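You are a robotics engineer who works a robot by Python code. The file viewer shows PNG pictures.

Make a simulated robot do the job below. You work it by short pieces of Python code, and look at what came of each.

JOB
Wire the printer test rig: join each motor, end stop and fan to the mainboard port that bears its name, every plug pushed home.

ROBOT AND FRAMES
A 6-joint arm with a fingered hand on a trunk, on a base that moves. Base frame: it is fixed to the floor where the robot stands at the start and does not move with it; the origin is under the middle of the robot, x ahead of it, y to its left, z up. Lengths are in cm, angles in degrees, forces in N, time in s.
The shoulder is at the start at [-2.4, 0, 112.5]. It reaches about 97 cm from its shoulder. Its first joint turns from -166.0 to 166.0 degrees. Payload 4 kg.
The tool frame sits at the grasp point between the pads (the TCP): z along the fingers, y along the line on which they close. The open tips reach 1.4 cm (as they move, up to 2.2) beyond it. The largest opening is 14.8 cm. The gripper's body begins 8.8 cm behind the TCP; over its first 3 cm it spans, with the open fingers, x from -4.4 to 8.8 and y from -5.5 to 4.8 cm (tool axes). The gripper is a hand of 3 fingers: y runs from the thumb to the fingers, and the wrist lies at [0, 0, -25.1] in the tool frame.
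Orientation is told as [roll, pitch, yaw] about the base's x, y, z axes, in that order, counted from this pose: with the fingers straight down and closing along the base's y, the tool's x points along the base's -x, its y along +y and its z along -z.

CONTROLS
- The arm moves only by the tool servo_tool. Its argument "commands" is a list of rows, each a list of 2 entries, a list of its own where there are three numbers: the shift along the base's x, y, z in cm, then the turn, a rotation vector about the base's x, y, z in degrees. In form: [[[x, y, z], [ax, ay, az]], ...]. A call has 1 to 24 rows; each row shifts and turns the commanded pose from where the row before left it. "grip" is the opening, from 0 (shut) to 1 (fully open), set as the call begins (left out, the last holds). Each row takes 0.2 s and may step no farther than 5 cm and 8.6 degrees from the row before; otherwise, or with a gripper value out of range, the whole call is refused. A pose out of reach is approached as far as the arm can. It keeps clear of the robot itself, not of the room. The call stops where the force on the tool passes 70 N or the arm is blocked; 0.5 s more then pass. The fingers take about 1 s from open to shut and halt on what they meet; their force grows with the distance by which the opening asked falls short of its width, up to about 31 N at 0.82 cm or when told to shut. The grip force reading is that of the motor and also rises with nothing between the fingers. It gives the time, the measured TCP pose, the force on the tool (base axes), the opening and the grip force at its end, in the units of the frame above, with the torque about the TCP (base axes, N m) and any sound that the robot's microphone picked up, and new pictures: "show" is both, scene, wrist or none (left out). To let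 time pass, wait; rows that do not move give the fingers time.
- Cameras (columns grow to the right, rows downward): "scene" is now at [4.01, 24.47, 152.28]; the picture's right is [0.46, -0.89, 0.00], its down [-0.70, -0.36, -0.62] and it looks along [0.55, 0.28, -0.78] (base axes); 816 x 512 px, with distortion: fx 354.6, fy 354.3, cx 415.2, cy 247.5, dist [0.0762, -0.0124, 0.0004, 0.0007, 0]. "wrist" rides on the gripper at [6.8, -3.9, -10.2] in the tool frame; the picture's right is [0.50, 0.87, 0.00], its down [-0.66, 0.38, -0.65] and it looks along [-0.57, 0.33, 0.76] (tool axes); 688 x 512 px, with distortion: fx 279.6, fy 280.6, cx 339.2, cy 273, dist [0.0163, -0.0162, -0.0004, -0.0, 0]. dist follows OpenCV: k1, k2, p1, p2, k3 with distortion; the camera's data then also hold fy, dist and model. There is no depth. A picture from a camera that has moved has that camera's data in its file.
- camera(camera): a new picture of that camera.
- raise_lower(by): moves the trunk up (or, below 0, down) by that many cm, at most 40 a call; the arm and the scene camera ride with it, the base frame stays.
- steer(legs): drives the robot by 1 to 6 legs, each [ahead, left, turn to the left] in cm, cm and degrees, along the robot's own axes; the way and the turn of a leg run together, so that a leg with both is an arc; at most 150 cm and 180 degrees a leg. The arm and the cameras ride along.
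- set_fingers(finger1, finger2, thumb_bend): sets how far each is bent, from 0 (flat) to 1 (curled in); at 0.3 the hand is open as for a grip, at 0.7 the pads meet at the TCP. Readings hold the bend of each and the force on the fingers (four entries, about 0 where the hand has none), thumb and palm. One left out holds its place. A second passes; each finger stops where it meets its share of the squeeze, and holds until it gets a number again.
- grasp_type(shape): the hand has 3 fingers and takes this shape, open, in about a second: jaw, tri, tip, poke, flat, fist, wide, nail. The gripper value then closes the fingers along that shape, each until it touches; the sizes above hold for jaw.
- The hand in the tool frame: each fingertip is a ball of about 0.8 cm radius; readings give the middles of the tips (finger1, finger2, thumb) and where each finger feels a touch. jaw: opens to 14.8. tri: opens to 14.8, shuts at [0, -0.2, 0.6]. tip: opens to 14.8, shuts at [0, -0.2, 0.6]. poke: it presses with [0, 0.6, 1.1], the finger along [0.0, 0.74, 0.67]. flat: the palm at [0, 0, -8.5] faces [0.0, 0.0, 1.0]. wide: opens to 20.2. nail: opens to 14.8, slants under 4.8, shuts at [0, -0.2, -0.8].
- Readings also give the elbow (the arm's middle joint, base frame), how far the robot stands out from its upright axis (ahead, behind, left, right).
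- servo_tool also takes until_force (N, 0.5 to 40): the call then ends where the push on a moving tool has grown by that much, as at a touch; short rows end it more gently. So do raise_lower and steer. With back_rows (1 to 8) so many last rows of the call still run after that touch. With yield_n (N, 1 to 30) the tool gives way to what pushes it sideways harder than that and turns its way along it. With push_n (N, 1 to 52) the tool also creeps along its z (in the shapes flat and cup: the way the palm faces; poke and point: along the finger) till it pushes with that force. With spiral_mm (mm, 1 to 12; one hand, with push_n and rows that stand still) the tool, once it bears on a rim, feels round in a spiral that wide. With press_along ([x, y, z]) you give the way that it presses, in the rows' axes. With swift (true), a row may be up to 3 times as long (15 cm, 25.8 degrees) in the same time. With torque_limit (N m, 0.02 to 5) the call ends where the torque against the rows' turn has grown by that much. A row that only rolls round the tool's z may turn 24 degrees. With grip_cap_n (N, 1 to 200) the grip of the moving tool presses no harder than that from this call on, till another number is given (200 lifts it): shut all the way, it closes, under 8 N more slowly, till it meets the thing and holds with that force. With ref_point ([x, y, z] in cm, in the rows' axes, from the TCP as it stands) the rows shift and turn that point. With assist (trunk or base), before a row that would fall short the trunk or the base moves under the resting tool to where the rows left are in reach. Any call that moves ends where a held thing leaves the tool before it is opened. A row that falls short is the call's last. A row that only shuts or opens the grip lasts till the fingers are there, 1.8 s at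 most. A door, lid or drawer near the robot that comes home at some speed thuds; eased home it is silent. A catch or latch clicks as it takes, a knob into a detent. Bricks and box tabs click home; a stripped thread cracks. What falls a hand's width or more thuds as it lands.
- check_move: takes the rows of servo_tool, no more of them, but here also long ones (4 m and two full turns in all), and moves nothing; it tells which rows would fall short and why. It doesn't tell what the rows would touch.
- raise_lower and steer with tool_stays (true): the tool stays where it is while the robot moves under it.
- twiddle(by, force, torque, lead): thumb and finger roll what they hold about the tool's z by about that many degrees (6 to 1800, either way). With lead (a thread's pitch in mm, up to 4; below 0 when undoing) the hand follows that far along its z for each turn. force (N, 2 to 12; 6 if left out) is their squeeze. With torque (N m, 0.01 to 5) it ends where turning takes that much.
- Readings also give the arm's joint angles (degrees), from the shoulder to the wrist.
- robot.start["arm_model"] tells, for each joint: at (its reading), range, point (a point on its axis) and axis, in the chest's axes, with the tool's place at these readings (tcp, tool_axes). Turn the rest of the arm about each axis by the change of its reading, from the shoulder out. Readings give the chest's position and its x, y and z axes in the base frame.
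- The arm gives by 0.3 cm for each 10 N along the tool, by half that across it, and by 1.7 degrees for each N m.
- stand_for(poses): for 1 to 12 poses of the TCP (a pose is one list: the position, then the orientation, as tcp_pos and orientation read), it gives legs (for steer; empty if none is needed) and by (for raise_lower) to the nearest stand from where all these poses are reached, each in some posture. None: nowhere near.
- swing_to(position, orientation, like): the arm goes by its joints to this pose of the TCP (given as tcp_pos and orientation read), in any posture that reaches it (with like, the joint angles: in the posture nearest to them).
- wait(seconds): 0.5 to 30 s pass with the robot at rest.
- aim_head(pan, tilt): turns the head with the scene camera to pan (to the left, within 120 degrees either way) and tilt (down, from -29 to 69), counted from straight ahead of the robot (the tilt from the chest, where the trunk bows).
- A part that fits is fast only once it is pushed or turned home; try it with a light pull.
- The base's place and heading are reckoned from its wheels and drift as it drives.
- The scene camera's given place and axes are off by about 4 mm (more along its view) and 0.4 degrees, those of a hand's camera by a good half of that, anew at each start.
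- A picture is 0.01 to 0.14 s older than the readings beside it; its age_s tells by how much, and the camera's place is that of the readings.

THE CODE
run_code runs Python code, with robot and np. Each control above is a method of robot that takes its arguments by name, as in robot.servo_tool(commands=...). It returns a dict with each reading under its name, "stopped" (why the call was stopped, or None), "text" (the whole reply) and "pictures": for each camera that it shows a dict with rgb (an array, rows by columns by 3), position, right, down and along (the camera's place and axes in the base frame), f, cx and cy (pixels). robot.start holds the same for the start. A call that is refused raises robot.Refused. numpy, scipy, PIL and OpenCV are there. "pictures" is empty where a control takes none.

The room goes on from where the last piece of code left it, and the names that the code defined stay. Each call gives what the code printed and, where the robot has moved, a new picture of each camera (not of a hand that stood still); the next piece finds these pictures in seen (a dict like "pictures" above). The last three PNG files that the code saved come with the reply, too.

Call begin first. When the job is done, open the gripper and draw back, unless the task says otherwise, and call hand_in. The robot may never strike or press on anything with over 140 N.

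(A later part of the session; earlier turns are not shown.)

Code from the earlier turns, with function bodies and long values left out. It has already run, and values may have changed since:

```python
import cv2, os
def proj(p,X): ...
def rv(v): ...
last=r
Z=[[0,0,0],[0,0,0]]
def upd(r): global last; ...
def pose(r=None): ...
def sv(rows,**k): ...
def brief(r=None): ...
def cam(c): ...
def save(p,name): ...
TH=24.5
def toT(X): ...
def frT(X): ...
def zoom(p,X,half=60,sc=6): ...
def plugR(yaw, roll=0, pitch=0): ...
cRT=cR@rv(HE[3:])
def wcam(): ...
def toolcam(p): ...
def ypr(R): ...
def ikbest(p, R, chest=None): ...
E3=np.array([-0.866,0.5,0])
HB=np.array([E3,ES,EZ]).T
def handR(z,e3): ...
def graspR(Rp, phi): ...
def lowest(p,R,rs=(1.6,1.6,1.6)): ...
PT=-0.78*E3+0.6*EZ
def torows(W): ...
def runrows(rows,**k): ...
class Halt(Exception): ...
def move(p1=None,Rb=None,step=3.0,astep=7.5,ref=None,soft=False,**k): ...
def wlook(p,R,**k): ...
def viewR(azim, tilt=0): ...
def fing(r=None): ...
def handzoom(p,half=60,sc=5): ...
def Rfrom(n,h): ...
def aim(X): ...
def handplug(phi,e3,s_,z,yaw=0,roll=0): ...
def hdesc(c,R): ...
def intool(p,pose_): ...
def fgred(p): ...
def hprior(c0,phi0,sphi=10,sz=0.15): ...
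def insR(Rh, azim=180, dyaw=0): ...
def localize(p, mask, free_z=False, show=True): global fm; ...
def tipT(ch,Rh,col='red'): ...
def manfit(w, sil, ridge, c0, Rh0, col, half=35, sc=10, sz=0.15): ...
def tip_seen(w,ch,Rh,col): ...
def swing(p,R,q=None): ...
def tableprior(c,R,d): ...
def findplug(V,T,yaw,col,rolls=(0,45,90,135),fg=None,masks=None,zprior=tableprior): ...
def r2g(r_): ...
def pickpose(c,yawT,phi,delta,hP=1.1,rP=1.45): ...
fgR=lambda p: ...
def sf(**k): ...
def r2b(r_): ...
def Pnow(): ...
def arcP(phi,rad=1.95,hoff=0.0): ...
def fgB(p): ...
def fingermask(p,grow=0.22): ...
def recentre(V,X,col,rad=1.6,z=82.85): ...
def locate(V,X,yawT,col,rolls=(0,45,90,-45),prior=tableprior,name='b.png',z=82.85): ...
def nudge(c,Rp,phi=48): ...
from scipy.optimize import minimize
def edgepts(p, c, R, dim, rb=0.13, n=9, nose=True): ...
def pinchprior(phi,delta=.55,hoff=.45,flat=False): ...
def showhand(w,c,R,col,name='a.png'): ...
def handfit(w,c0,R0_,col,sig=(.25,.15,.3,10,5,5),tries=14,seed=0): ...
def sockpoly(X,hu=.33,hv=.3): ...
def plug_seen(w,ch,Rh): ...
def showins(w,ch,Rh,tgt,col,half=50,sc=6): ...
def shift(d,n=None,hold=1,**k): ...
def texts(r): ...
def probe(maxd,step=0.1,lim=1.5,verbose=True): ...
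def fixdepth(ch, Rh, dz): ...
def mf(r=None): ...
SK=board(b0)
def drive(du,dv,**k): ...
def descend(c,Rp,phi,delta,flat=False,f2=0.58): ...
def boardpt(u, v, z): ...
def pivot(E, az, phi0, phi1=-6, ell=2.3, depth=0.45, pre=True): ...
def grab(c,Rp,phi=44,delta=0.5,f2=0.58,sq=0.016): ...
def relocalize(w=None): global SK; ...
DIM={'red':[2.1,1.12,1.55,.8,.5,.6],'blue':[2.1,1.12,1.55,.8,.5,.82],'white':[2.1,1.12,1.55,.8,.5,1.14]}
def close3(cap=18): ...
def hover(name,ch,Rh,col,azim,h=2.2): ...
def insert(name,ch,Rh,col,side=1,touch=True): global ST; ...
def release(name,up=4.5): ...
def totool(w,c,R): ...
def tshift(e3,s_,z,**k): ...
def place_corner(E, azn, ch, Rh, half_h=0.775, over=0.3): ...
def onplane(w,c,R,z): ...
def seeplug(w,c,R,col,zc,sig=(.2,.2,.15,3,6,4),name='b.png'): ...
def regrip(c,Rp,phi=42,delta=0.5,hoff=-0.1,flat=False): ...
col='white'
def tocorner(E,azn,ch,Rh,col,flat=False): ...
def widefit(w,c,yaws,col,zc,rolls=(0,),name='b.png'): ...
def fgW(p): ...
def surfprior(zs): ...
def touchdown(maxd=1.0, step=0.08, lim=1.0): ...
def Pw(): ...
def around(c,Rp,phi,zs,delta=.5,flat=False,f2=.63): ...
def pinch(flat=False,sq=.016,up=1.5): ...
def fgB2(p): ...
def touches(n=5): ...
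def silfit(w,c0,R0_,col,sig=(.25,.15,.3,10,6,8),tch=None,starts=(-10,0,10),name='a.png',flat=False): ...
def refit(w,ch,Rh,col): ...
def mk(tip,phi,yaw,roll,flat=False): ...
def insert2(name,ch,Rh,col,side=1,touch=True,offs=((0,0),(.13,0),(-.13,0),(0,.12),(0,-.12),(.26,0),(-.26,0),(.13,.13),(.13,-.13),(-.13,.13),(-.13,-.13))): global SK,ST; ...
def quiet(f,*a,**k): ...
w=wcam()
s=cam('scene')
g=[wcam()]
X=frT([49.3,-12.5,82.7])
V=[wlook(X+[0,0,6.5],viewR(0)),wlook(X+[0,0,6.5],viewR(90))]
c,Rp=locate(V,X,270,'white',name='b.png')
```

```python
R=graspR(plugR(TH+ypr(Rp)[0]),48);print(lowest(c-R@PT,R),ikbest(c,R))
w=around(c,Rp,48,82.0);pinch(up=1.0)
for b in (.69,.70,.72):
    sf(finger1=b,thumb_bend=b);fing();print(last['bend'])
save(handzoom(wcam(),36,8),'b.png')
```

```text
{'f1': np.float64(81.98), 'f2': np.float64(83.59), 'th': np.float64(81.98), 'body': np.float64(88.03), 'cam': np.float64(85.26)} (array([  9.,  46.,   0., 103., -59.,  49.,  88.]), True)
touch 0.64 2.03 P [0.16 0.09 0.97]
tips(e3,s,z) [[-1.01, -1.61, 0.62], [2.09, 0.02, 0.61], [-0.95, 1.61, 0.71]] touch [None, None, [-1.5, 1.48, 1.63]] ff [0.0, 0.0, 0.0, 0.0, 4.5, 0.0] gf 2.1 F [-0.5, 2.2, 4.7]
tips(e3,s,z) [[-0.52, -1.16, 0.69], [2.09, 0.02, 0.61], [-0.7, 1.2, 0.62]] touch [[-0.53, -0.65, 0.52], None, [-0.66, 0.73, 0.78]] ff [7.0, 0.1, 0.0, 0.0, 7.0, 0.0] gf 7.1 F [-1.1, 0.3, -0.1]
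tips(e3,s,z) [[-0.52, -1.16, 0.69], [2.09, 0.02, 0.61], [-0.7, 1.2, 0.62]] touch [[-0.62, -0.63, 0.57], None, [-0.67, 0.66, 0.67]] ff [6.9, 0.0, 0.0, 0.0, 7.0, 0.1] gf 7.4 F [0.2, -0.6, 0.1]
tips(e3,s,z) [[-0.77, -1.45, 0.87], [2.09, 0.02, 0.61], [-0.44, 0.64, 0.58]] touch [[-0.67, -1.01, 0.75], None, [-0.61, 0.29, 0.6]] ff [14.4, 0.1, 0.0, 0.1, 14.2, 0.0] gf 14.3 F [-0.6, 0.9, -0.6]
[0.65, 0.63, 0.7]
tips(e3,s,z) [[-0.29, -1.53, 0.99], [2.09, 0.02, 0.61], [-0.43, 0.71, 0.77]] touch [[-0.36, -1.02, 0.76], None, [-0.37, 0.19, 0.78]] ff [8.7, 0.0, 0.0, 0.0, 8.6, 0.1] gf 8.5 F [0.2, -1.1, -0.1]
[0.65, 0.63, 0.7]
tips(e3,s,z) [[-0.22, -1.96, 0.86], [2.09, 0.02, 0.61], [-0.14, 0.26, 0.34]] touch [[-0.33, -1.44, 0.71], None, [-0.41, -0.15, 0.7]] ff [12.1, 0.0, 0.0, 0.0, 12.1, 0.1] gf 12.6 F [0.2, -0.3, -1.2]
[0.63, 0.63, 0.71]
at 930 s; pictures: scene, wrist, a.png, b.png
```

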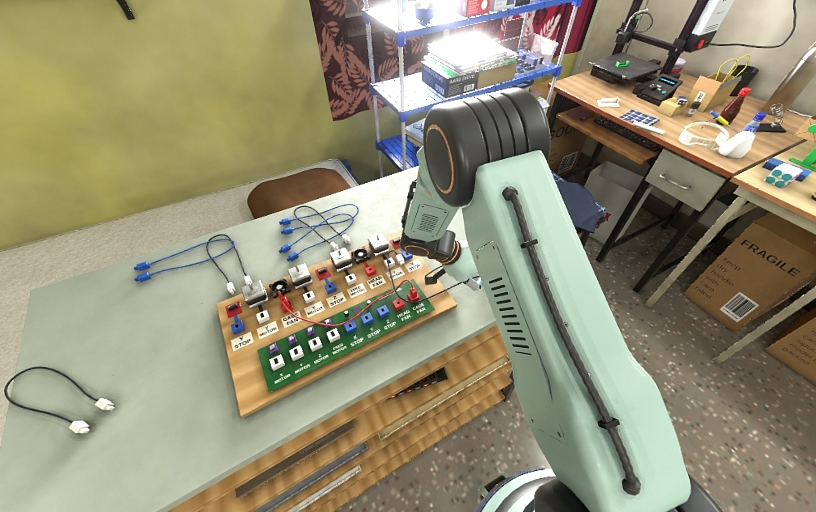

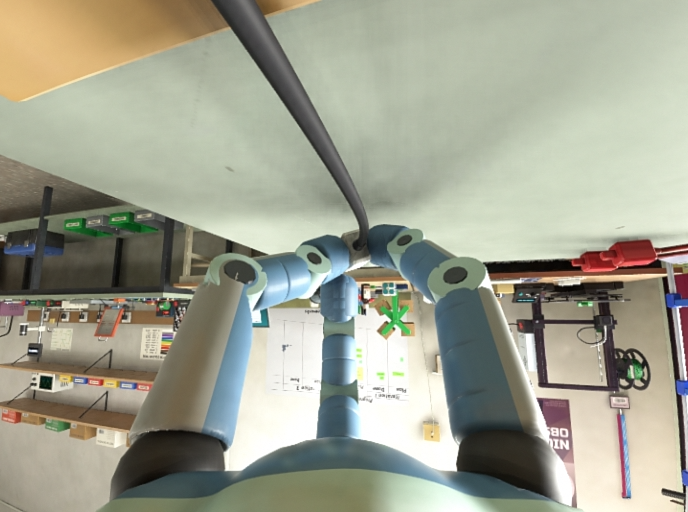

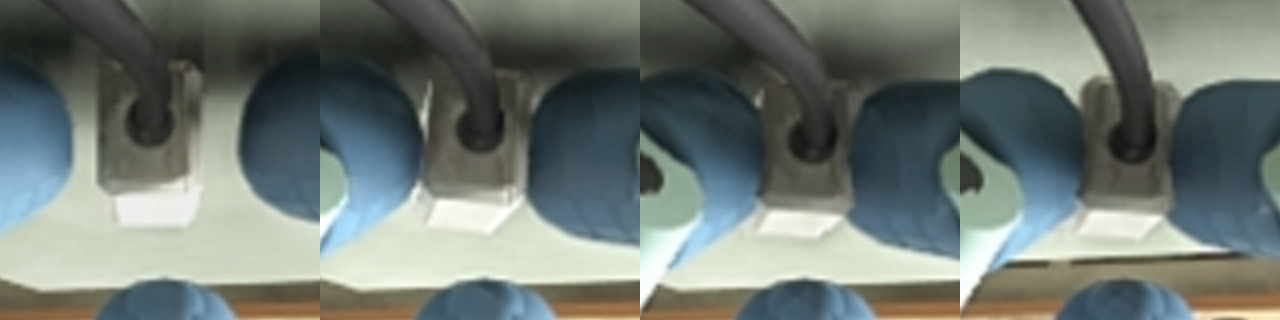

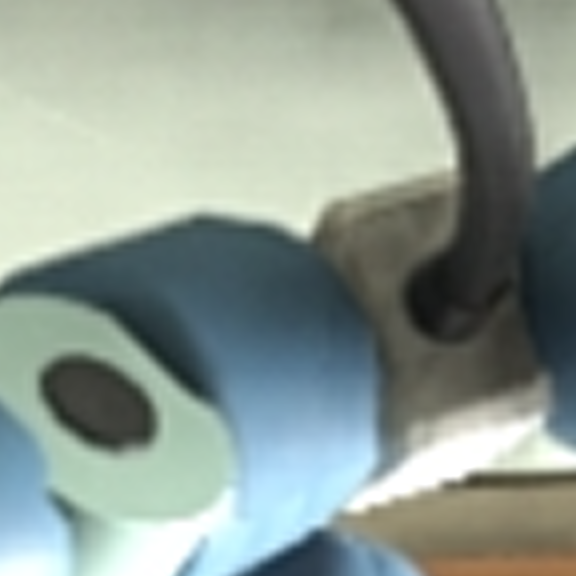

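```python
shift([0,0,-.85],n=3,hold=2);sf(finger1=.64,thumb_bend=.66);sf(finger1=.64,thumb_bend=.64);g=[wcam()];d,F=touchdown(.5);print(d,F)
shift([0,0,.03+max(F,0)/17]);g.append(wcam());save(np.hstack([handzoom(q,40,5) for q in g]),'b.png')
```

```text
0.16 2.23
at 935 s; pictures: scene, wrist, b.png
```

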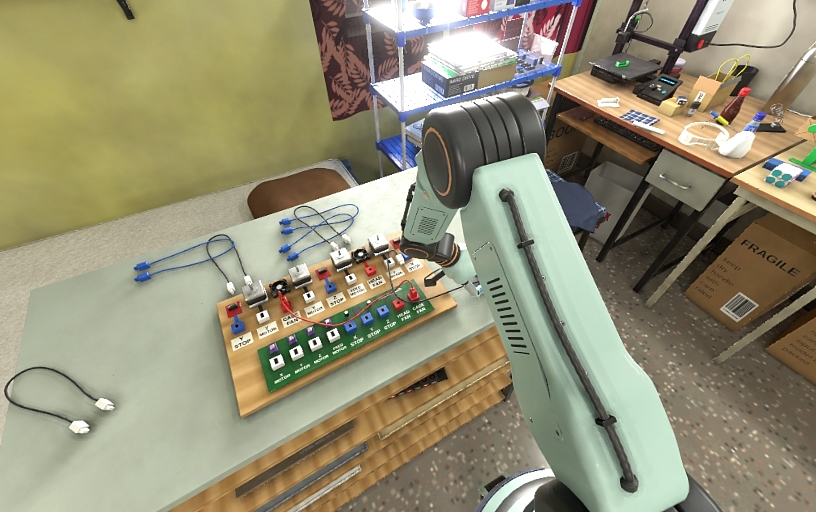

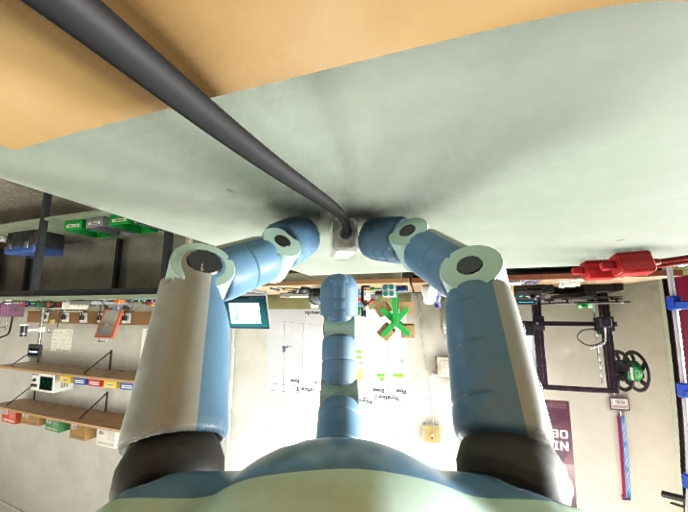

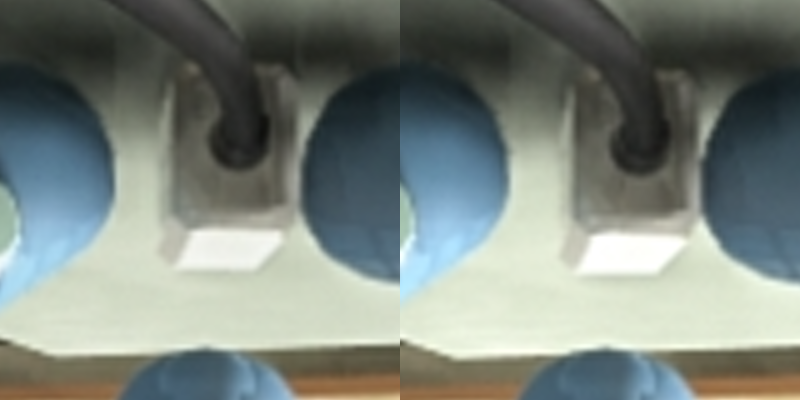

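```python
tshift(0,-.22,0);sf(finger1=.665,thumb_bend=.665);fing()
g=[wcam()]
sf(finger1=.695,thumb_bend=.680);fing();print(last['bend']);g.append(wcam())
shift([0,0,.8],n=3,hold=2);fing();upd(robot.wait(seconds=5));fing();g.append(wcam())
save(np.hstack([handzoom(q,40,5) for q in g]),'b.png')
```

```text
tips(e3,s,z) [[-0.78, -1.39, 0.66], [2.09, 0.02, 0.61], [-0.73, 1.36, 0.62]] touch [] ff [0.1, 0.0, 0.0, 0.0, 0.3, 0.0] gf 0.2 F [0.5, -0.3, 0.0]
tips(e3,s,z) [[-0.52, -0.99, 0.8], [2.09, 0.02, 0.61], [-0.67, 1.15, 0.49]] touch [[-0.57, -0.59, 0.66], None, [-0.55, 0.62, 0.61]] ff [10.5, 0.1, 0.0, 0.1, 10.4, 0.1] gf 10.3 F [0.3, -0.1, -0.5]
[0.67, 0.63, 0.66]
tips(e3,s,z) [[-0.67, -1.24, 0.8], [2.09, 0.02, 0.61], [-0.67, 1.15, 0.49]] touch [[-0.61, -0.66, 0.71], None, [-0.63, 0.56, 0.56]] ff [10.5, 0.1, 0.0, 0.0, 10.4, 0.1] gf 10.8 F [0.5, 0.2, -0.7]
tips(e3,s,z) [[-0.67, -1.24, 0.8], [2.09, 0.02, 0.61], [-0.67, 1.15, 0.49]] touch [[-0.66, -0.6, 0.66], None, [-0.57, 0.64, 0.65]] ff [10.4, 0.1, 0.0, 0.1, 10.3, 0.0] gf 10.3 F [0.1, -0.5, 0.5]
at 945 s; pictures: scene, wrist, b.png
```

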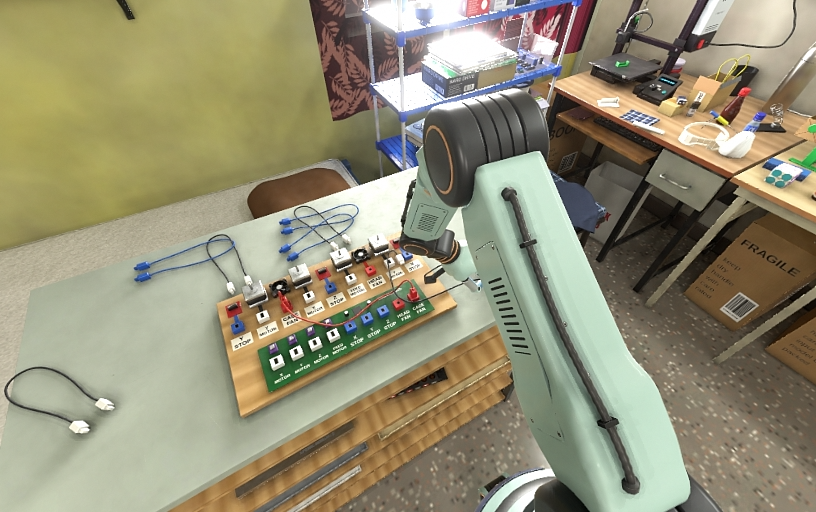

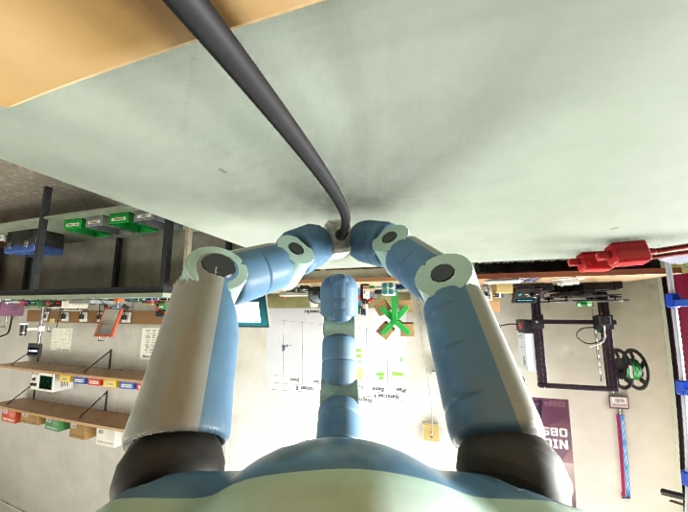

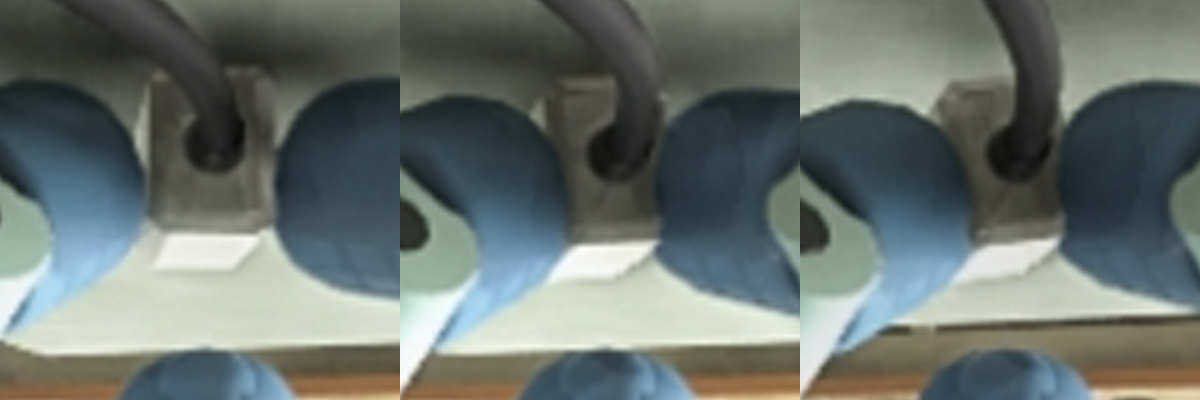

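```python
shift([0,0,-.7],n=3,hold=2);sf(finger1=.66,thumb_bend=.66);sf(finger1=.643,thumb_bend=.643);g=[wcam()]
Rq=plugR(TH+ypr(Rp)[0]);shift(Rq[:,0]*.55+[0,0,.1],n=3);d,F=touchdown(.5);print(d,F)
shift([0,0,.03+max(F,0)/17]);g.append(wcam())
sf(finger1=.665,thumb_bend=.665);g.append(wcam());sf(finger1=.688,thumb_bend=.681);fing();g.append(wcam())
shift([0,0,.8],n=3,hold=2);fing();g.append(wcam())
save(np.hstack([handzoom(q,36,4) for q in g]),'b.png')
```

```text
0.4 0.98
tips(e3,s,z) [[-0.69, -1.11, 0.63], [2.09, 0.02, 0.61], [-0.69, 1.16, 0.48]] touch [[-0.77, -0.63, 0.64], None, [-0.65, 0.53, 0.59]] ff [9.4, 0.0, 0.1, 0.0, 9.2, 0.0] gf 9.4 F [-0.4, 0.0, 0.8]
tips(e3,s,z) [[-0.69, -1.11, 0.63], [2.09, 0.02, 0.61], [-0.69, 1.16, 0.48]] touch [[-0.71, -0.64, 0.53], None, [-0.75, 0.68, 0.58]] ff [9.5, 0.0, 0.0, 0.1, 9.4, 0.0] gf 9.2 F [-0.3, -0.1, -0.3]
at 958 s; pictures: scene, wrist, b.png
```

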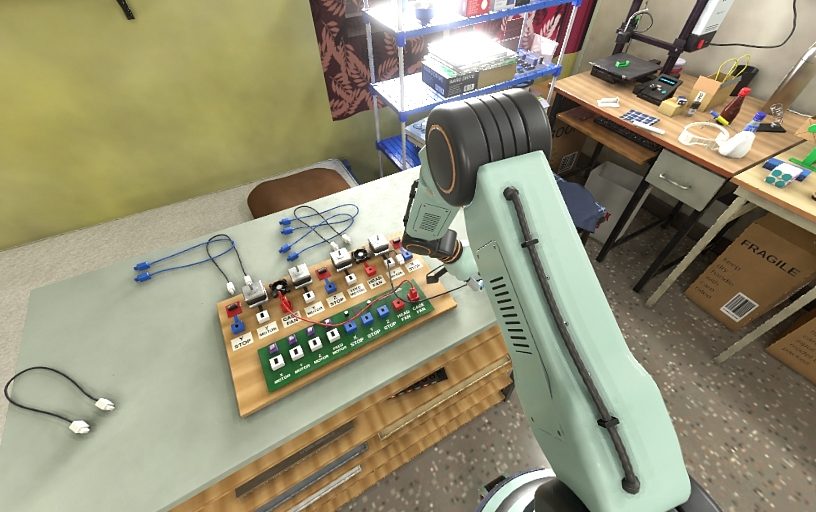

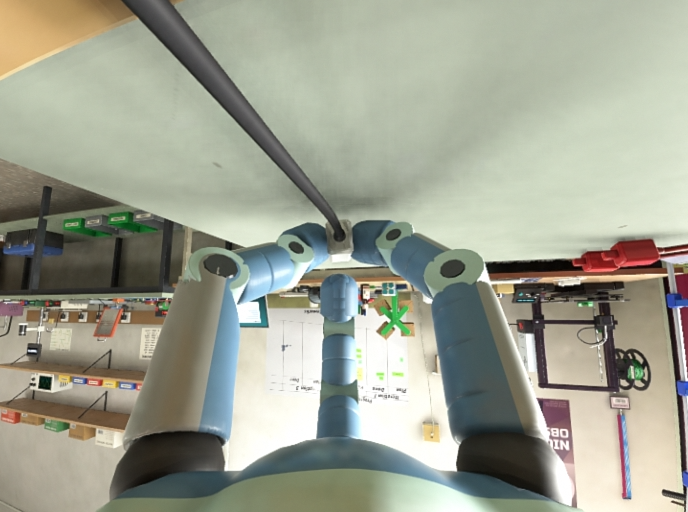

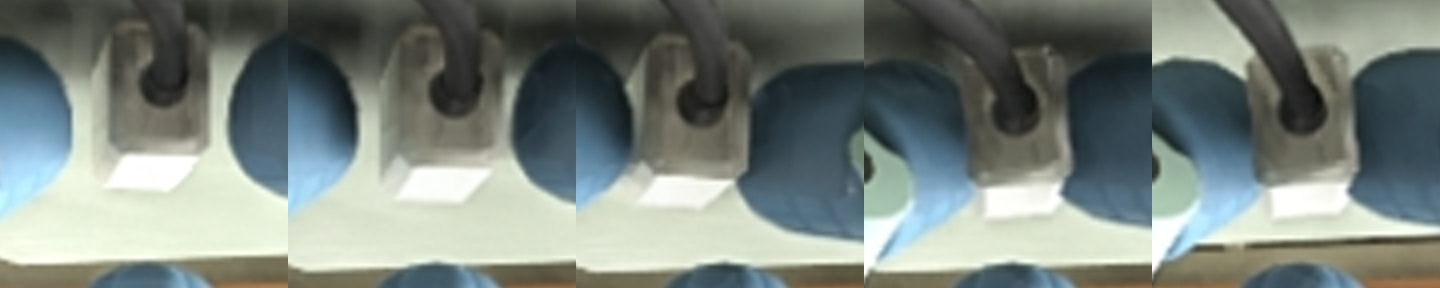

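```python
shift([0,0,3],n=3)
move(frT([44,-8,88]),viewR(180),ref=PT,step=1.5,astep=6);fing()
w=pivot(boardpt(47.05,-1.8,83.8),180,46,depth=0.38)
ch,Rh=silfit(w,*pinchprior(2,delta=.45,hoff=.2),col,sig=(.2,.12,.2,10,6,6))
```

```text
tips(e3,s,z) [[-0.69, -1.11, 0.63], [2.09, 0.02, 0.61], [-0.69, 1.16, 0.48]] touch [[-0.71, -0.69, 0.58], None, [-0.66, 0.69, 0.59]] ff [9.9, 0.1, 0.0, 0.0, 9.8, 0.0] gf 9.3 F [-0.3, 0.8, -0.2]
wall at 2.06 expected 1.65 True
[(1.6, -0.2, 9.9), (3.0, -0.1, 9.7), (3.2, 0.4, 9.9), (3.6, 1.7, 10.1), (3.4, 1.6, 10.4), (3.5, 3.3, 11.1), (3.5, 2.7, 11.2)]
tips(e3,s,z) [[-1.23, -1.01, 0.6], [2.09, 0.02, 0.61], [-0.65, 1.07, 0.5]] touch [[-1.04, -0.61, 0.58], None, [-0.84, 0.62, 0.51]] ff [10.3, 0.0, 0.1, 0.1, 10.3, 0.1] gf 10.4 F [0.1, 0.1, -0.2]
sil {'c': [-1.06, 0.14, 1.02], 'phi': 12.4, 'yaw': -2.1, 'roll': -9.1} tip [-0.67  0.07  2.83] [(109, 12.4), (109, 12.4), (109, 12.4)]
at 976 s; pictures: scene, wrist, b.png, a.png
```

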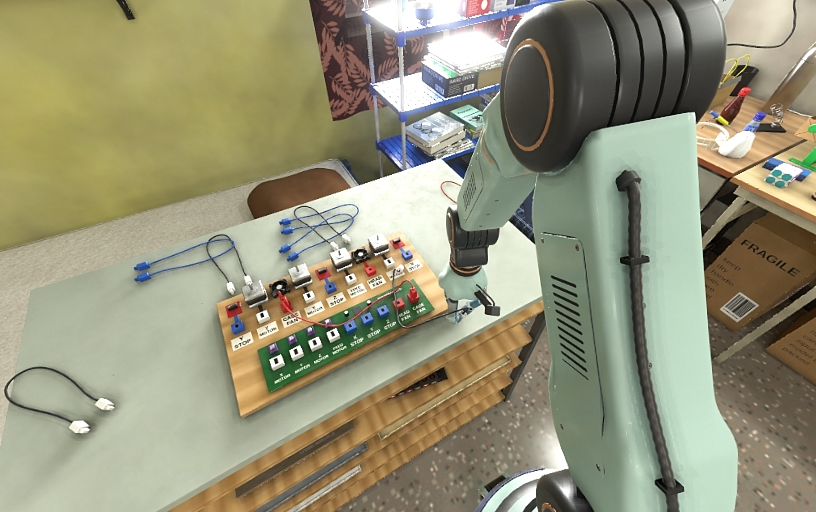

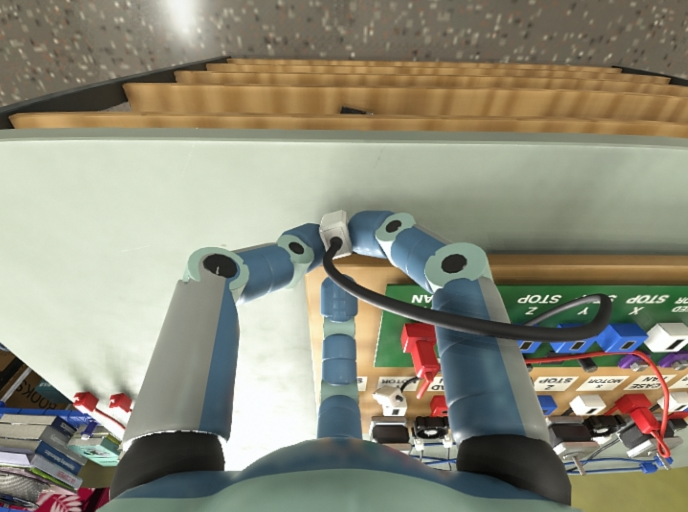

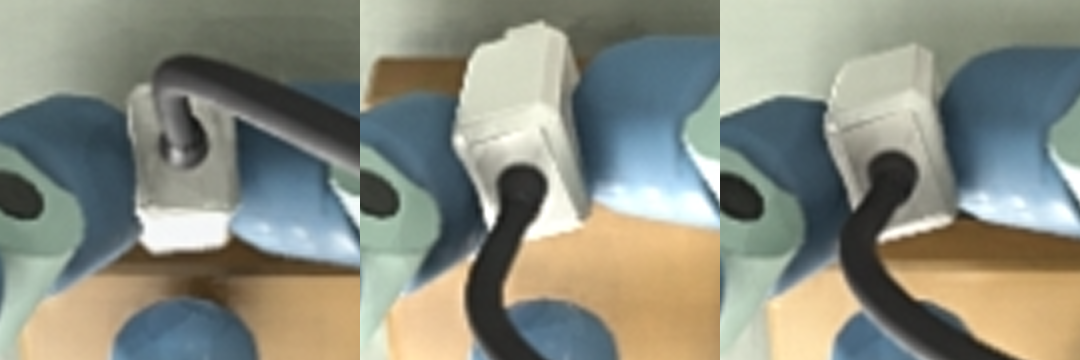

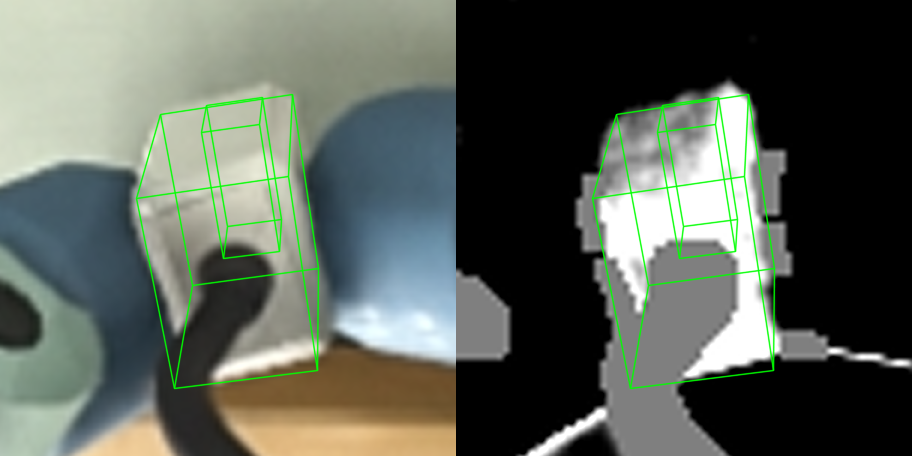

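```python
BV=0.13
def bevel_edges(dim,bv=BV):
    hf=np.array(dim[:3])/2;E=[]
    for a in range(3):
        for sa in(-1,1):
            for b in range(3):
                if b==a: continue
                ax=3-a-b
                for sb in(-1,1):
                    p=np.zeros(3);p[a]=sa*hf[a];p[b]=sb*(hf[b]-bv);d=np.zeros(3);d[ax]=hf[ax]-bv
                    n1=np.zeros(3);n1[a]=sa;n2=n1.copy();n2[b]=sb;E.append((p,d,n1,n2/2**.5,0))
    hn=np.array(dim[3:])/2;cn=np.array([hf[0]+hn[0],0,0])
    for ax in range(3):
        a,b=[k for k in range(3) if k!=ax]
        for sa in(-1,1):
            for sb in(-1,1):
                if a==0 and sa<0: continue
                p=np.zeros(3);p[a]=sa*hn[a];p[b]=sb*hn[b];d=np.zeros(3);d[ax]=hn[ax];n1=np.zeros(3);n1[a]=sa;n2=np.zeros(3);n2[b]=sb;E.append((p+cn,d,n1,n2,1))
    return [np.array(x) for x in zip(*E)]
_BE={k:bevel_edges(v) for k,v in DIM.items()}
def bpts(p,c,R,col,n=8):
    P,D,N1,N2,K=_BE[col];o=(p['position']-c)@R;V=o-P;V/=np.linalg.norm(V,axis=1)[:,None]
    a,b=(V*N1).sum(1),(V*N2).sum(1);vis=np.maximum(a,b)>0
    wt=np.where(np.minimum(a,b)<=0,1.,.6)*np.clip(np.maximum(a,b)/.35,0,1)
    P,D,K,wt=P[vis],D[vis],K[vis],wt[vis];t=np.linspace(-.85,.85,n);X=P[:,None]+D[:,None]*t[None,:,None]
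    uv=proj(p,X.reshape(-1,3)@R.T+c).reshape(len(P),n,2);d=uv[:,-1]-uv[:,0];ln=np.linalg.norm(d,axis=1)+1e-6
    Nn=np.stack([-d[:,1],d[:,0]],1)/ln[:,None];W=np.repeat((wt*ln/n)[:,None],n,1)
    hf=np.array(DIM[col][:3])/2-.04;dd=o-X
    with np.errstate(all='ignore'): t1=(-hf-X)/dd;t2=(hf-X)/dd
    hid=(np.minimum(t1,t2).max(-1)<np.maximum(t1,t2).min(-1))&(np.maximum(t1,t2).min(-1)>0)&(K[:,None]==1)
    W[hid]=0;return uv.reshape(-1,2),np.repeat(Nn,n,0),W.ravel()
def gradmaps(w,col):
    im=np.sqrt(w['rgb'].astype(np.float32)/255)*100;G={}
    for s_ in (1.3,0.6):
        f=cv2.GaussianBlur(im,(0,0),s_);gx=cv2.Sobel(f,cv2.CV_32F,1,0)/8;gy=cv2.Sobel(f,cv2.CV_32F,0,1)/8
        G[s_]=np.stack([(gx*gx).sum(2),(gx*gy).sum(2),(gy*gy).sum(2)],-1)
    f=w['rgb'].astype(float);ok=np.ones(f.shape[:2],np.float32)
    if col=='white': ok=1-cv2.dilate(((f.max(2)<62)&(np.abs(f[...,2]-f[...,1])<9)).astype(np.uint8),np.ones((5,5),np.uint8)).astype(np.float32)
    return {k:np.dstack([v,ok]) for k,v in G.items()}
def ecost(p,G,c,R,col,k=3.):
    P,N,W=bpts(p,c,R,col);S=cv2.remap(G,P[None,:,0].astype(np.float32),P[None,:,1].astype(np.float32),cv2.INTER_LINEAR)[0]
    gn=np.sqrt(np.maximum(S[:,0]*N[:,0]**2+2*S[:,1]*N[:,0]*N[:,1]+S[:,2]*N[:,1]**2,0));gt=np.sqrt(np.maximum(S[:,0]+S[:,2]-gn**2,0))
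    g=np.maximum(gn-1.5*gt,0);return -np.sum(W*S[:,3]*(g/(g+k)-.22))
def showb(p,c,R,col,half=36,sc=6,X=None,marks=()):
    im,(x0,y0,_)=zoom(p,c if X is None else X,half,sc);P,N,W=bpts(p,c,R,col,14)
    for q,w_ in zip(P,W):
        if w_>0.1: cv2.circle(im,tuple(np.round((q-[x0-.5,y0-.5])*sc-.5).astype(int).tolist()),1,(0,255,0) if col!='blue' else (255,255,0),-1)
    for poly in marks:
        uv=np.round((proj(p,poly)-[x0-.5,y0-.5])*sc-.5).astype(np.int32);cv2.polylines(im,[uv],True,(255,200,0),1,cv2.LINE_AA)
    return im
def bfit(w,c0,R0_,col,sig=(.2,.15,.25,10,6,12),tries=16,flat=False,name='a.png',seed=0):
    wt=toolcam(w);G=gradmaps(w,col);sg=np.array(sig,float);rng=np.random.default_rng(seed);Ru=R0_@rv([-90,0,0]) if flat else R0_;Pv=c0-R0_[:,0]*.5
    def un(x):
        x=x*sg;R=Ru@rv([x[5],x[3],x[4]]);c=Pv+Ru@x[:3]+R[:,0]*.5;return c,(R@rv([90,0,0]) if flat else R)
    cost=lambda x,s_:ecost(wt,G[s_],*un(x),col)+.5*x@x
    S=rng.normal(size=(60*tries,6));S=S[np.argsort([cost(x,1.3) for x in S])[:tries]];res=[]
    for x in S:
        for s_,st in ((1.3,.35),(0.6,.2)): x=minimize(cost,x,args=(s_,),method='Nelder-Mead',options=dict(initial_simplex=np.vstack([x,x+np.eye(6)*st]),maxfev=260,xatol=.02,fatol=.01)).x
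        res.append((cost(x,.6),x))
    res.sort(key=lambda t:t[0]);c,R=un(res[0][1]);ds=lambda c,R:hdesc(c,R@rv([-90,0,0]) if flat else R)
    print('bfit',ds(c,R),'tip',(HB.T@tipT(c,R,col)).round(2),[(round(float(a)),)+tuple(round(ds(*un(x))[k]) for k in('phi','yaw','roll')) for a,x in res[:8:2]])
    if name: save(np.hstack([zoom(wt,c,32,7)[0],showb(wt,c,R,col,32,7)]),name)
    return c,R
import time;t0=time.time()
ch,Rh=bfit(w,*pinchprior(6,delta=.45,hoff=.2),col);print(time.time()-t0)
```

```text
bfit {'c': [-1.13, 0.08, 0.96], 'phi': 8.8, 'yaw': -0.9, 'roll': -16.6} tip [-0.85  0.05  2.79] [(-31, 9, -1, -17), (-30, 9, -1, -16), (-29, 10, 4, -12), (-27, 9, 4, -10)]
1.4374535083770752
at 976 s; pictures: a.png
```

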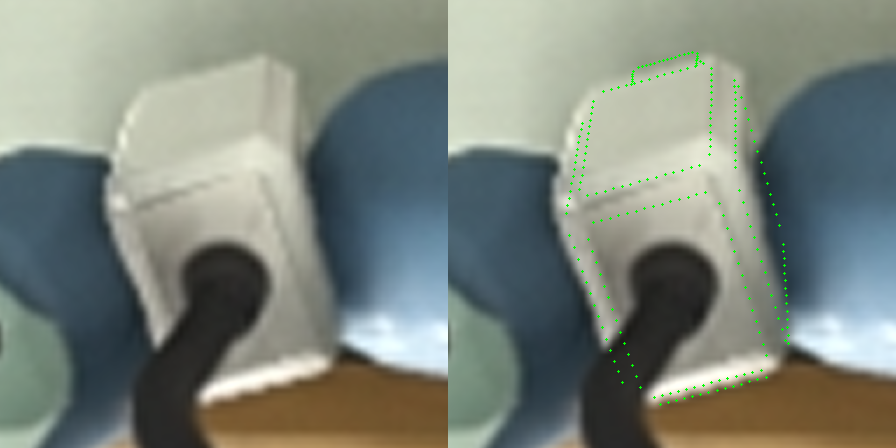

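```python
c0,R0=pinchprior(14,delta=.45,hoff=.2);R0=R0@rv([16,0,0]);print(hdesc(c0,R0))
ch,Rh=bfit(w,c0,R0,col,sig=(.25,.15,.25,6,5,5),tries=30)
wt=toolcam(w);G=gradmaps(w,col);print(ecost(wt,G[.6],ch,Rh,col))
```

```text
{'c': [-1.03, 0.03, 1.04], 'phi': 14.0, 'yaw': 0.0, 'roll': 16.0}
bfit {'c': [-1.11, 0.08, 0.97], 'phi': 9.5, 'yaw': 0.2, 'roll': -4.6} tip [-0.81  0.09  2.79] [(-18, 10, 0, -5), (-14, 8, 0, -4), (-11, 12, 2, -2), (-9, 10, -1, 3)]
-26.607214407101992
at 976 s; pictures: a.png
```

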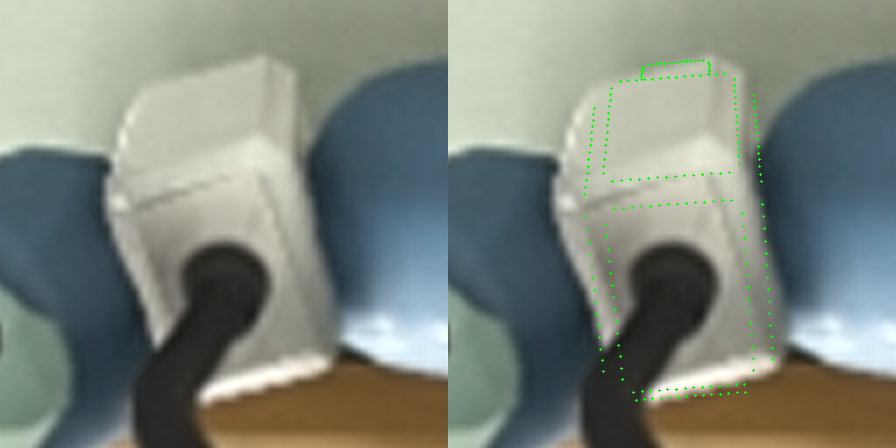

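```python
c0,R0=pinchprior(14,delta=.45,hoff=.2);R0=R0@rv([-17,0,0])
ch,Rh=bfit(w,c0,R0,col,sig=(.25,.15,.25,6,5,5),tries=30)
print(ecost(wt,G[.6],ch,Rh,col))
ims=[]
for phi in (10,14,18):
    c0,R0=pinchprior(phi,delta=.45,hoff=.2);c_,R_=bfit(w,c0,R0@rv([-17,0,0]),col,sig=(.25,.15,.25,.3,5,3),tries=8,name=None);ims.append(showb(wt,c_,R_,col,30,7,X=ch))
save(np.hstack(ims),'b.png')
```

```text
bfit {'c': [-1.13, 0.08, 0.96], 'phi': 8.8, 'yaw': -0.9, 'roll': -16.6} tip [-0.85  0.05  2.79] [(-31, 9, -1, -17), (-31, 9, -1, -16), (-31, 9, -1, -17), (-31, 9, 0, -17)]
-31.770625359171316
bfit {'c': [-1.23, 0.07, 0.78], 'phi': 9.6, 'yaw': -0.9, 'roll': -16.9} tip [-0.93  0.05  2.61] [(-31, 10, -1, -17), (-31, 10, -1, -17), (-31, 10, -1, -17), (-28, 11, 4, -15)]
bfit {'c': [-1.28, 0.12, 0.81], 'phi': 13.5, 'yaw': -1.4, 'roll': -14.3} tip [-0.85  0.07  2.61] [(-30, 14, -1, -14), (-30, 15, 4, -16), (-29, 13, -2, -14), (-22, 15, 4, -17)]
bfit {'c': [-1.05, 0.17, 0.98], 'phi': 18.6, 'yaw': 2.4, 'roll': -15.4} tip [-0.46  0.25  2.73] [(-25, 19, 2, -15), (-25, 17, -2, -16), (-22, 19, 3, -17), (-21, 18, 0, -18)]
at 976 s; pictures: a.png, b.png
```

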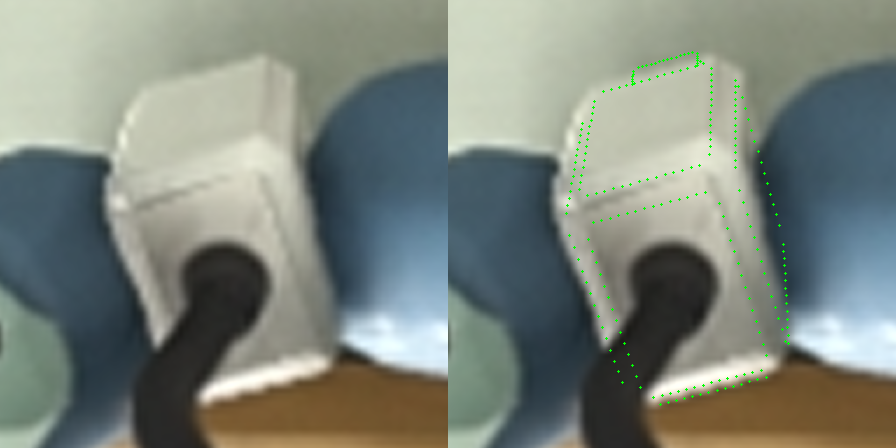

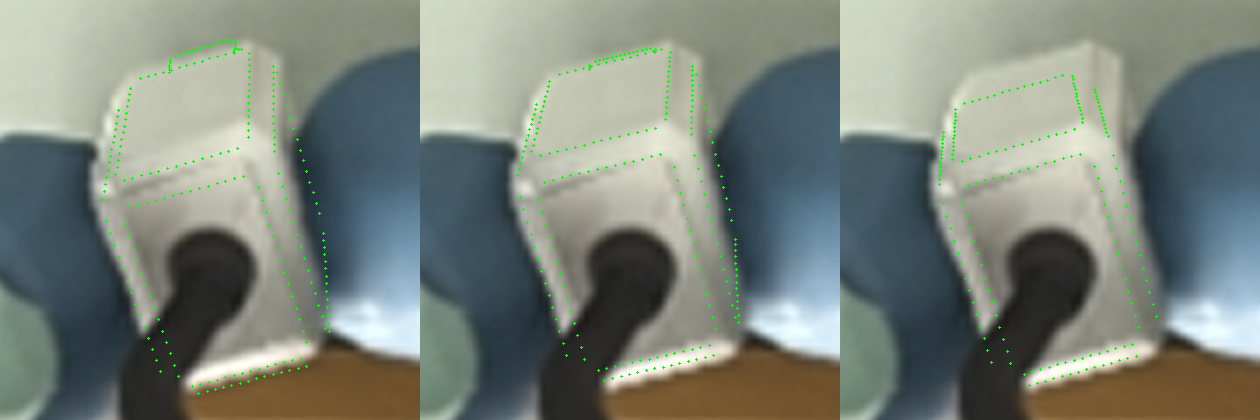

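```python
c0,R0=pinchprior(14,delta=.45,hoff=.2);cH,RH=quiet(bfit,w,c0,R0@rv([-17,0,0]),col,sig=(.25,.15,.25,.3,5,3),tries=8,name=None)
def polish(p,G,c,R,col,sg=(.06,.06,.06,2,2,2)):
    sg=np.array(sg);un=lambda x:(c+R@(x[:3]*sg[:3]),R@rv(x[3:]*sg[3:]));x=np.zeros(6)
    for s_ in (1.3,.6): x=minimize(lambda x:ecost(p,G[s_],*un(x),col)+.05*x@x,x,method='Nelder-Mead',options=dict(initial_simplex=np.vstack([x,x+np.eye(6)]),maxfev=250,xatol=.03,fatol=.01)).x
    return un(x)+(ecost(p,G[.6],*un(x),col),)
OB=[(wt,G,cH,RH)]+[(q,gradmaps(q,col),c,Rp) for q in V]
keep=_BE['white'];out=[]
for H in (1.5,1.6,1.7):
  for W_ in (1.1,1.2):
    for L in (2.1,2.2):
      for bv in (.11,.15,.19):
        _BE['white']=bevel_edges([L,W_,H,.8,.5,1.14],bv);es=[polish(*o,col)[2] for o in OB];out.append((sum(es),L,W_,H,bv,np.round(es,1)))
_BE['white']=keep
for o in sorted(out,key=lambda t:t[0])[:10]: print(o)
```

```text
(np.float64(-132.47899002813514), 2.1, 1.2, 1.7, 0.11, array([-39.3, -53.8, -39.4]))
(np.float64(-131.2252282247597), 2.1, 1.2, 1.6, 0.11, array([-37.7, -54.4, -39.2]))
(np.float64(-130.62157823296258), 2.2, 1.2, 1.6, 0.11, array([-37.6, -54.1, -39. ]))
(np.float64(-130.39205799484233), 2.2, 1.2, 1.7, 0.11, array([-38.1, -53.4, -38.9]))
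(np.float64(-128.76213556483248), 2.2, 1.2, 1.5, 0.11, array([-36.4, -53.7, -38.7]))
(np.float64(-126.97254544174599), 2.1, 1.1, 1.7, 0.11, array([-32.9, -54.3, -39.8]))
(np.float64(-126.71649513518906), 2.2, 1.2, 1.7, 0.15, array([-33.9, -51.7, -41.1]))
(np.float64(-126.36934932134463), 2.1, 1.2, 1.7, 0.15, array([-35.4, -50.3, -40.7]))
(np.float64(-126.00430235842853), 2.1, 1.1, 1.6, 0.11, array([-34.1, -52.6, -39.3]))
(np.float64(-125.91568539007648), 2.2, 1.1, 1.6, 0.11, array([-33.8, -52.6, -39.4]))
at 976 s; pictures: none, as the robot has not moved
```

```python
for k in DIM: DIM[k][1]=1.17;DIM[k][2]=1.6
_BE={k:bevel_edges(v,.115) for k,v in DIM.items()}
c0,R0=pinchprior(13,delta=.45,hoff=.2);ch,Rh=bfit(w,c0,R0@rv([-17,0,0]),col,sig=(.25,.15,.25,6,5,5),tries=16)
move(frT([50,4,104]),viewR(150),step=1.5,astep=5);s1=aim(frT([58,0,95]))
move(frT([58,3,118]),viewR(120),step=1.5,astep=5);s2=cam('scene');fing()
save(np.hstack([zoom(q,frT([58,2,92]),110,3)[0] for q in (s1,s2)]),'b.png')
```

```text
bfit {'c': [-1.31, 0.12, 0.71], 'phi': 13.5, 'yaw': 2.4, 'roll': -12.6} tip [-0.88  0.2   2.51] [(-38, 14, 2, -13), (-35, 13, 2, -14), (-34, 12, -2, -16), (-33, 12, 3, -13)]
tips(e3,s,z) [[-1.2, -1.24, 0.79], [2.09, 0.02, 0.61], [-0.57, 1.07, 0.56]] touch [[-1.02, -0.62, 0.59], None, [-0.78, 0.55, 0.49]] ff [10.1, 0.1, 0.0, 0.1, 10.1, 0.1] gf 10.5 F [0.5, 0.1, 0.1]
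at 987 s; pictures: scene, wrist, a.png, b.png
```

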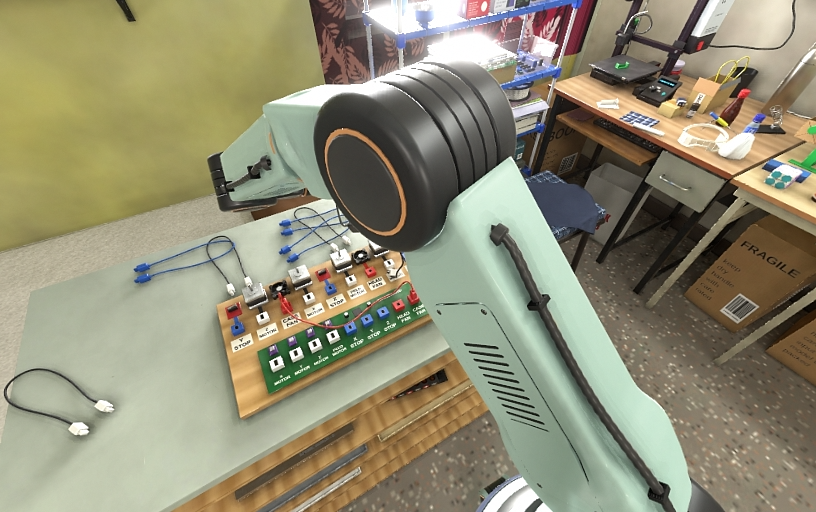

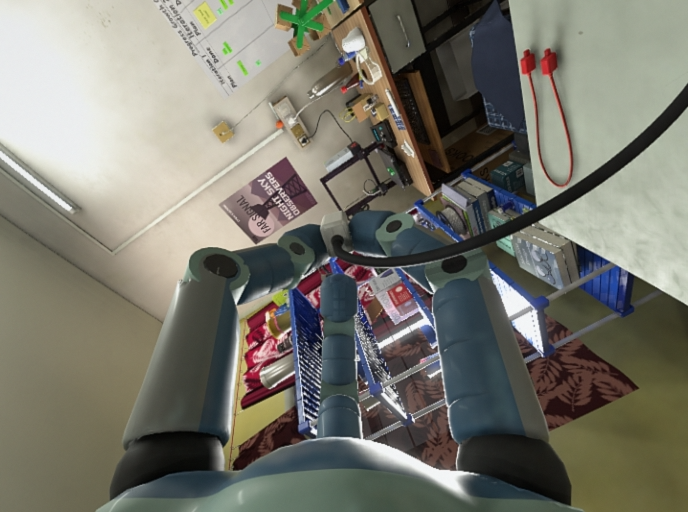

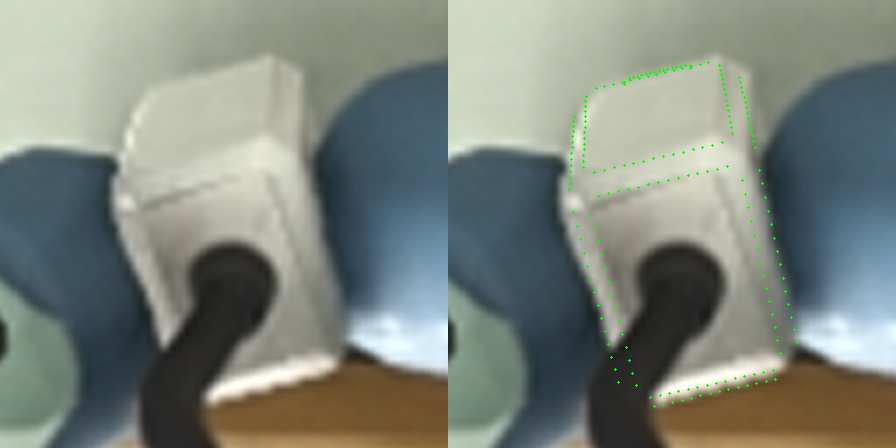

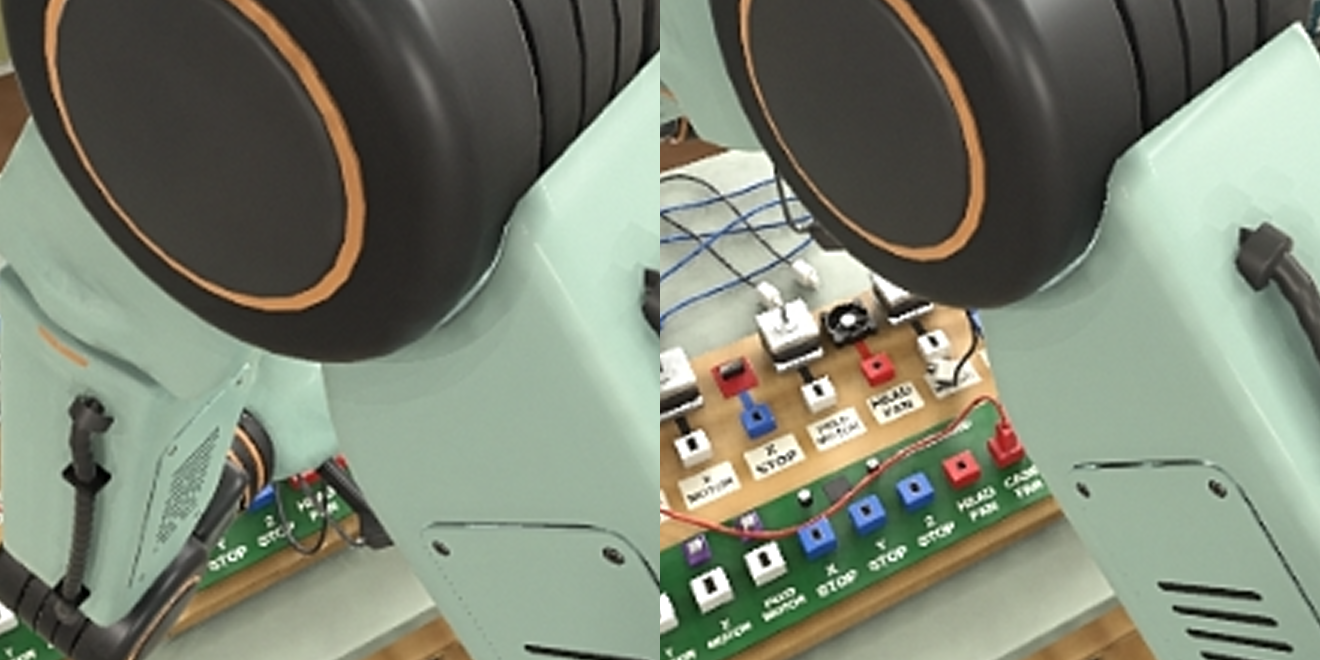

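```python
import types,builtins
def gnames(code):
    s=set(code.co_names)
    for k in code.co_consts:
        if isinstance(k,types.CodeType): s|=gnames(k)
    return s
used={}
for n,f in list(globals().items()):
    if isinstance(f,types.FunctionType) and f.__globals__ is globals():
        for g_ in gnames(f.__code__):
            if g_ in globals() and not isinstance(globals()[g_],(types.FunctionType,types.ModuleType,type)): used.setdefault(g_,[]).append(n)
for k,v in used.items(): print(k,v[:6])
brief(); print(last['elbow'],last['head pan, tilt'])
```

```text
T ['Rcam', 'R2o', 'mkrows', 'chk', 'frT', 'fk_chest']
R0 ['o2R', 'R2o', 'TR']
last ['upd', 'pose', 'brief', 'fk', 'wcam', 'ik']
robot ['sv', 'chk', 'cam', 'aim', 'swing', 'sf']
RT ['toT', 'frT', 'TR', 'ypr', 'viewR', 'insR']
views ['look']
Z ['look', 'nudge', 'shift', 'probe', 'grab', 'pivot']
DIM ['f', 'fitplug', 'tipT', 'manfit', 'handfit', 'showhand']
JI ['fk_chest', 'ik', 'feasible']
AM ['fk_chest', 'ik']
fm ['hole', 'localize', 'findplug']
devs ['board']
ports ['board']
cal ['f2']
O ['f2']
r_ ['f2', 'ik', 'handpts', 'localize', 'manfit', 'fingermask']
cp ['frompose']
cR ['frompose']
HE ['wcam']
cRT ['toolcam', 'Pw', 'tip_seen', 'plug_seen', 'totool', 'regrip']
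cpT ['toolcam', 'pin', 'Pw', 'tip_seen', 'plug_seen', 'fixdepth']
tc ['pin']
roll ['sdpoly']
SG ['plug_sd', 'overlay']
EDG ['overlay']
HB ['handR', 'fing', 'handplug', 'hdesc', 'hprior', 'handfit']
E3 ['handpts', 'pickpose', 'regrip']
ES ['handpts']
EZ ['handpts', 'pickpose', 'fingermask', 'regrip']
RNG ['feasible']
PT ['handzoom', 'manfit', 'showhand', 'regrip']
b0 ['insR', 'localize', 'drive', 'boardpt', 'relocalize', 'place_corner']
done ['localize', 'release']
names ['localize']
ZT ['tableprior', 'pickpose']
TH ['findplug', 'pickpose', 'locate', 'drive', 'place_corner', 'regrip']
edge ['arcP']
nout ['arcP']
FG ['recentre', 'locate']
SK ['relocalize', 'hover', 'insert', 'insert2']
ST ['insert', 'insert2']
FGH ['silfit']
_BE ['bpts']
t 987.4 p [51.4, 26.78, 117.95] o [-65.5, -58.0, 3.3] F [0.5, 0.1, 0.1] w 0.74 ff [10.1, 0.1, 0.0, 0.1, 10.1, 0.1] J [-19.5, 29.3, 0.0, 88.6, -70.4, 99.1, 9.5]  
[19.65, 27.56, 140.26] [-29.6, 47.3]
at 987 s; pictures: none, as the robot has not moved
```

```python
R0=np.diag([-1.,1,-1])
_PROT={k:globals()[k] for k in 'R0 RT Z DIM JI AM HE cRT cpT SG EDG HB E3 ES EZ RNG PT ZT TH names devs ports b0 done FG'.split()}
def guard():
    bad=[k for k,v in _PROT.items() if globals()[k] is not v]
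    if bad: globals().update({k:_PROT[k] for k in bad});raise Halt('constants were overwritten and restored: %s'%bad)
def sv(rows,**k): guard();return upd(robot.servo_tool(commands=rows,**k))
p,R=pose();print(toT(p),toT(R[:,2]),toT(R@E3))
w=wcam();print(toT(w['along']),toT(R@cRT[:,2]))
move(frT([58,0,118]),viewR(120),step=1.5,astep=5);brief()
move(frT([57,-2,126]),step=1,astep=5);fing();save(zoom(cam('scene'),frT([58,0,92]),110,3)[0],'b.png')
```

```text
[ 57.88   3.05 117.95] [-0.   -0.98 -0.22] [ 0.86 -0.11  0.49]
[ 0.56 -0.81  0.15] [ 0.56 -0.81  0.15]
t 992.0 p [53.0, 23.96, 117.83] o [0.1, 0.2, -65.0] F [-0.1, 0.0, 0.5] w 0.74 ff [10.2, 0.0, 0.1, 0.1, 10.2, 0.0] J [11.3, 17.5, 0.0, 74.4, 1.7, 80.6, -12.0]  
tips(e3,s,z) [[-1.2, -1.24, 0.79], [2.09, 0.02, 0.61], [-0.57, 1.07, 0.56]] touch [[-1.07, -0.63, 0.59], None, [-0.78, 0.63, 0.46]] ff [10.2, 0.0, 0.0, 0.0, 10.2, 0.1] gf 10.3 F [-0.7, 0.3, 0.0]
at 994 s; pictures: scene, wrist, b.png
```

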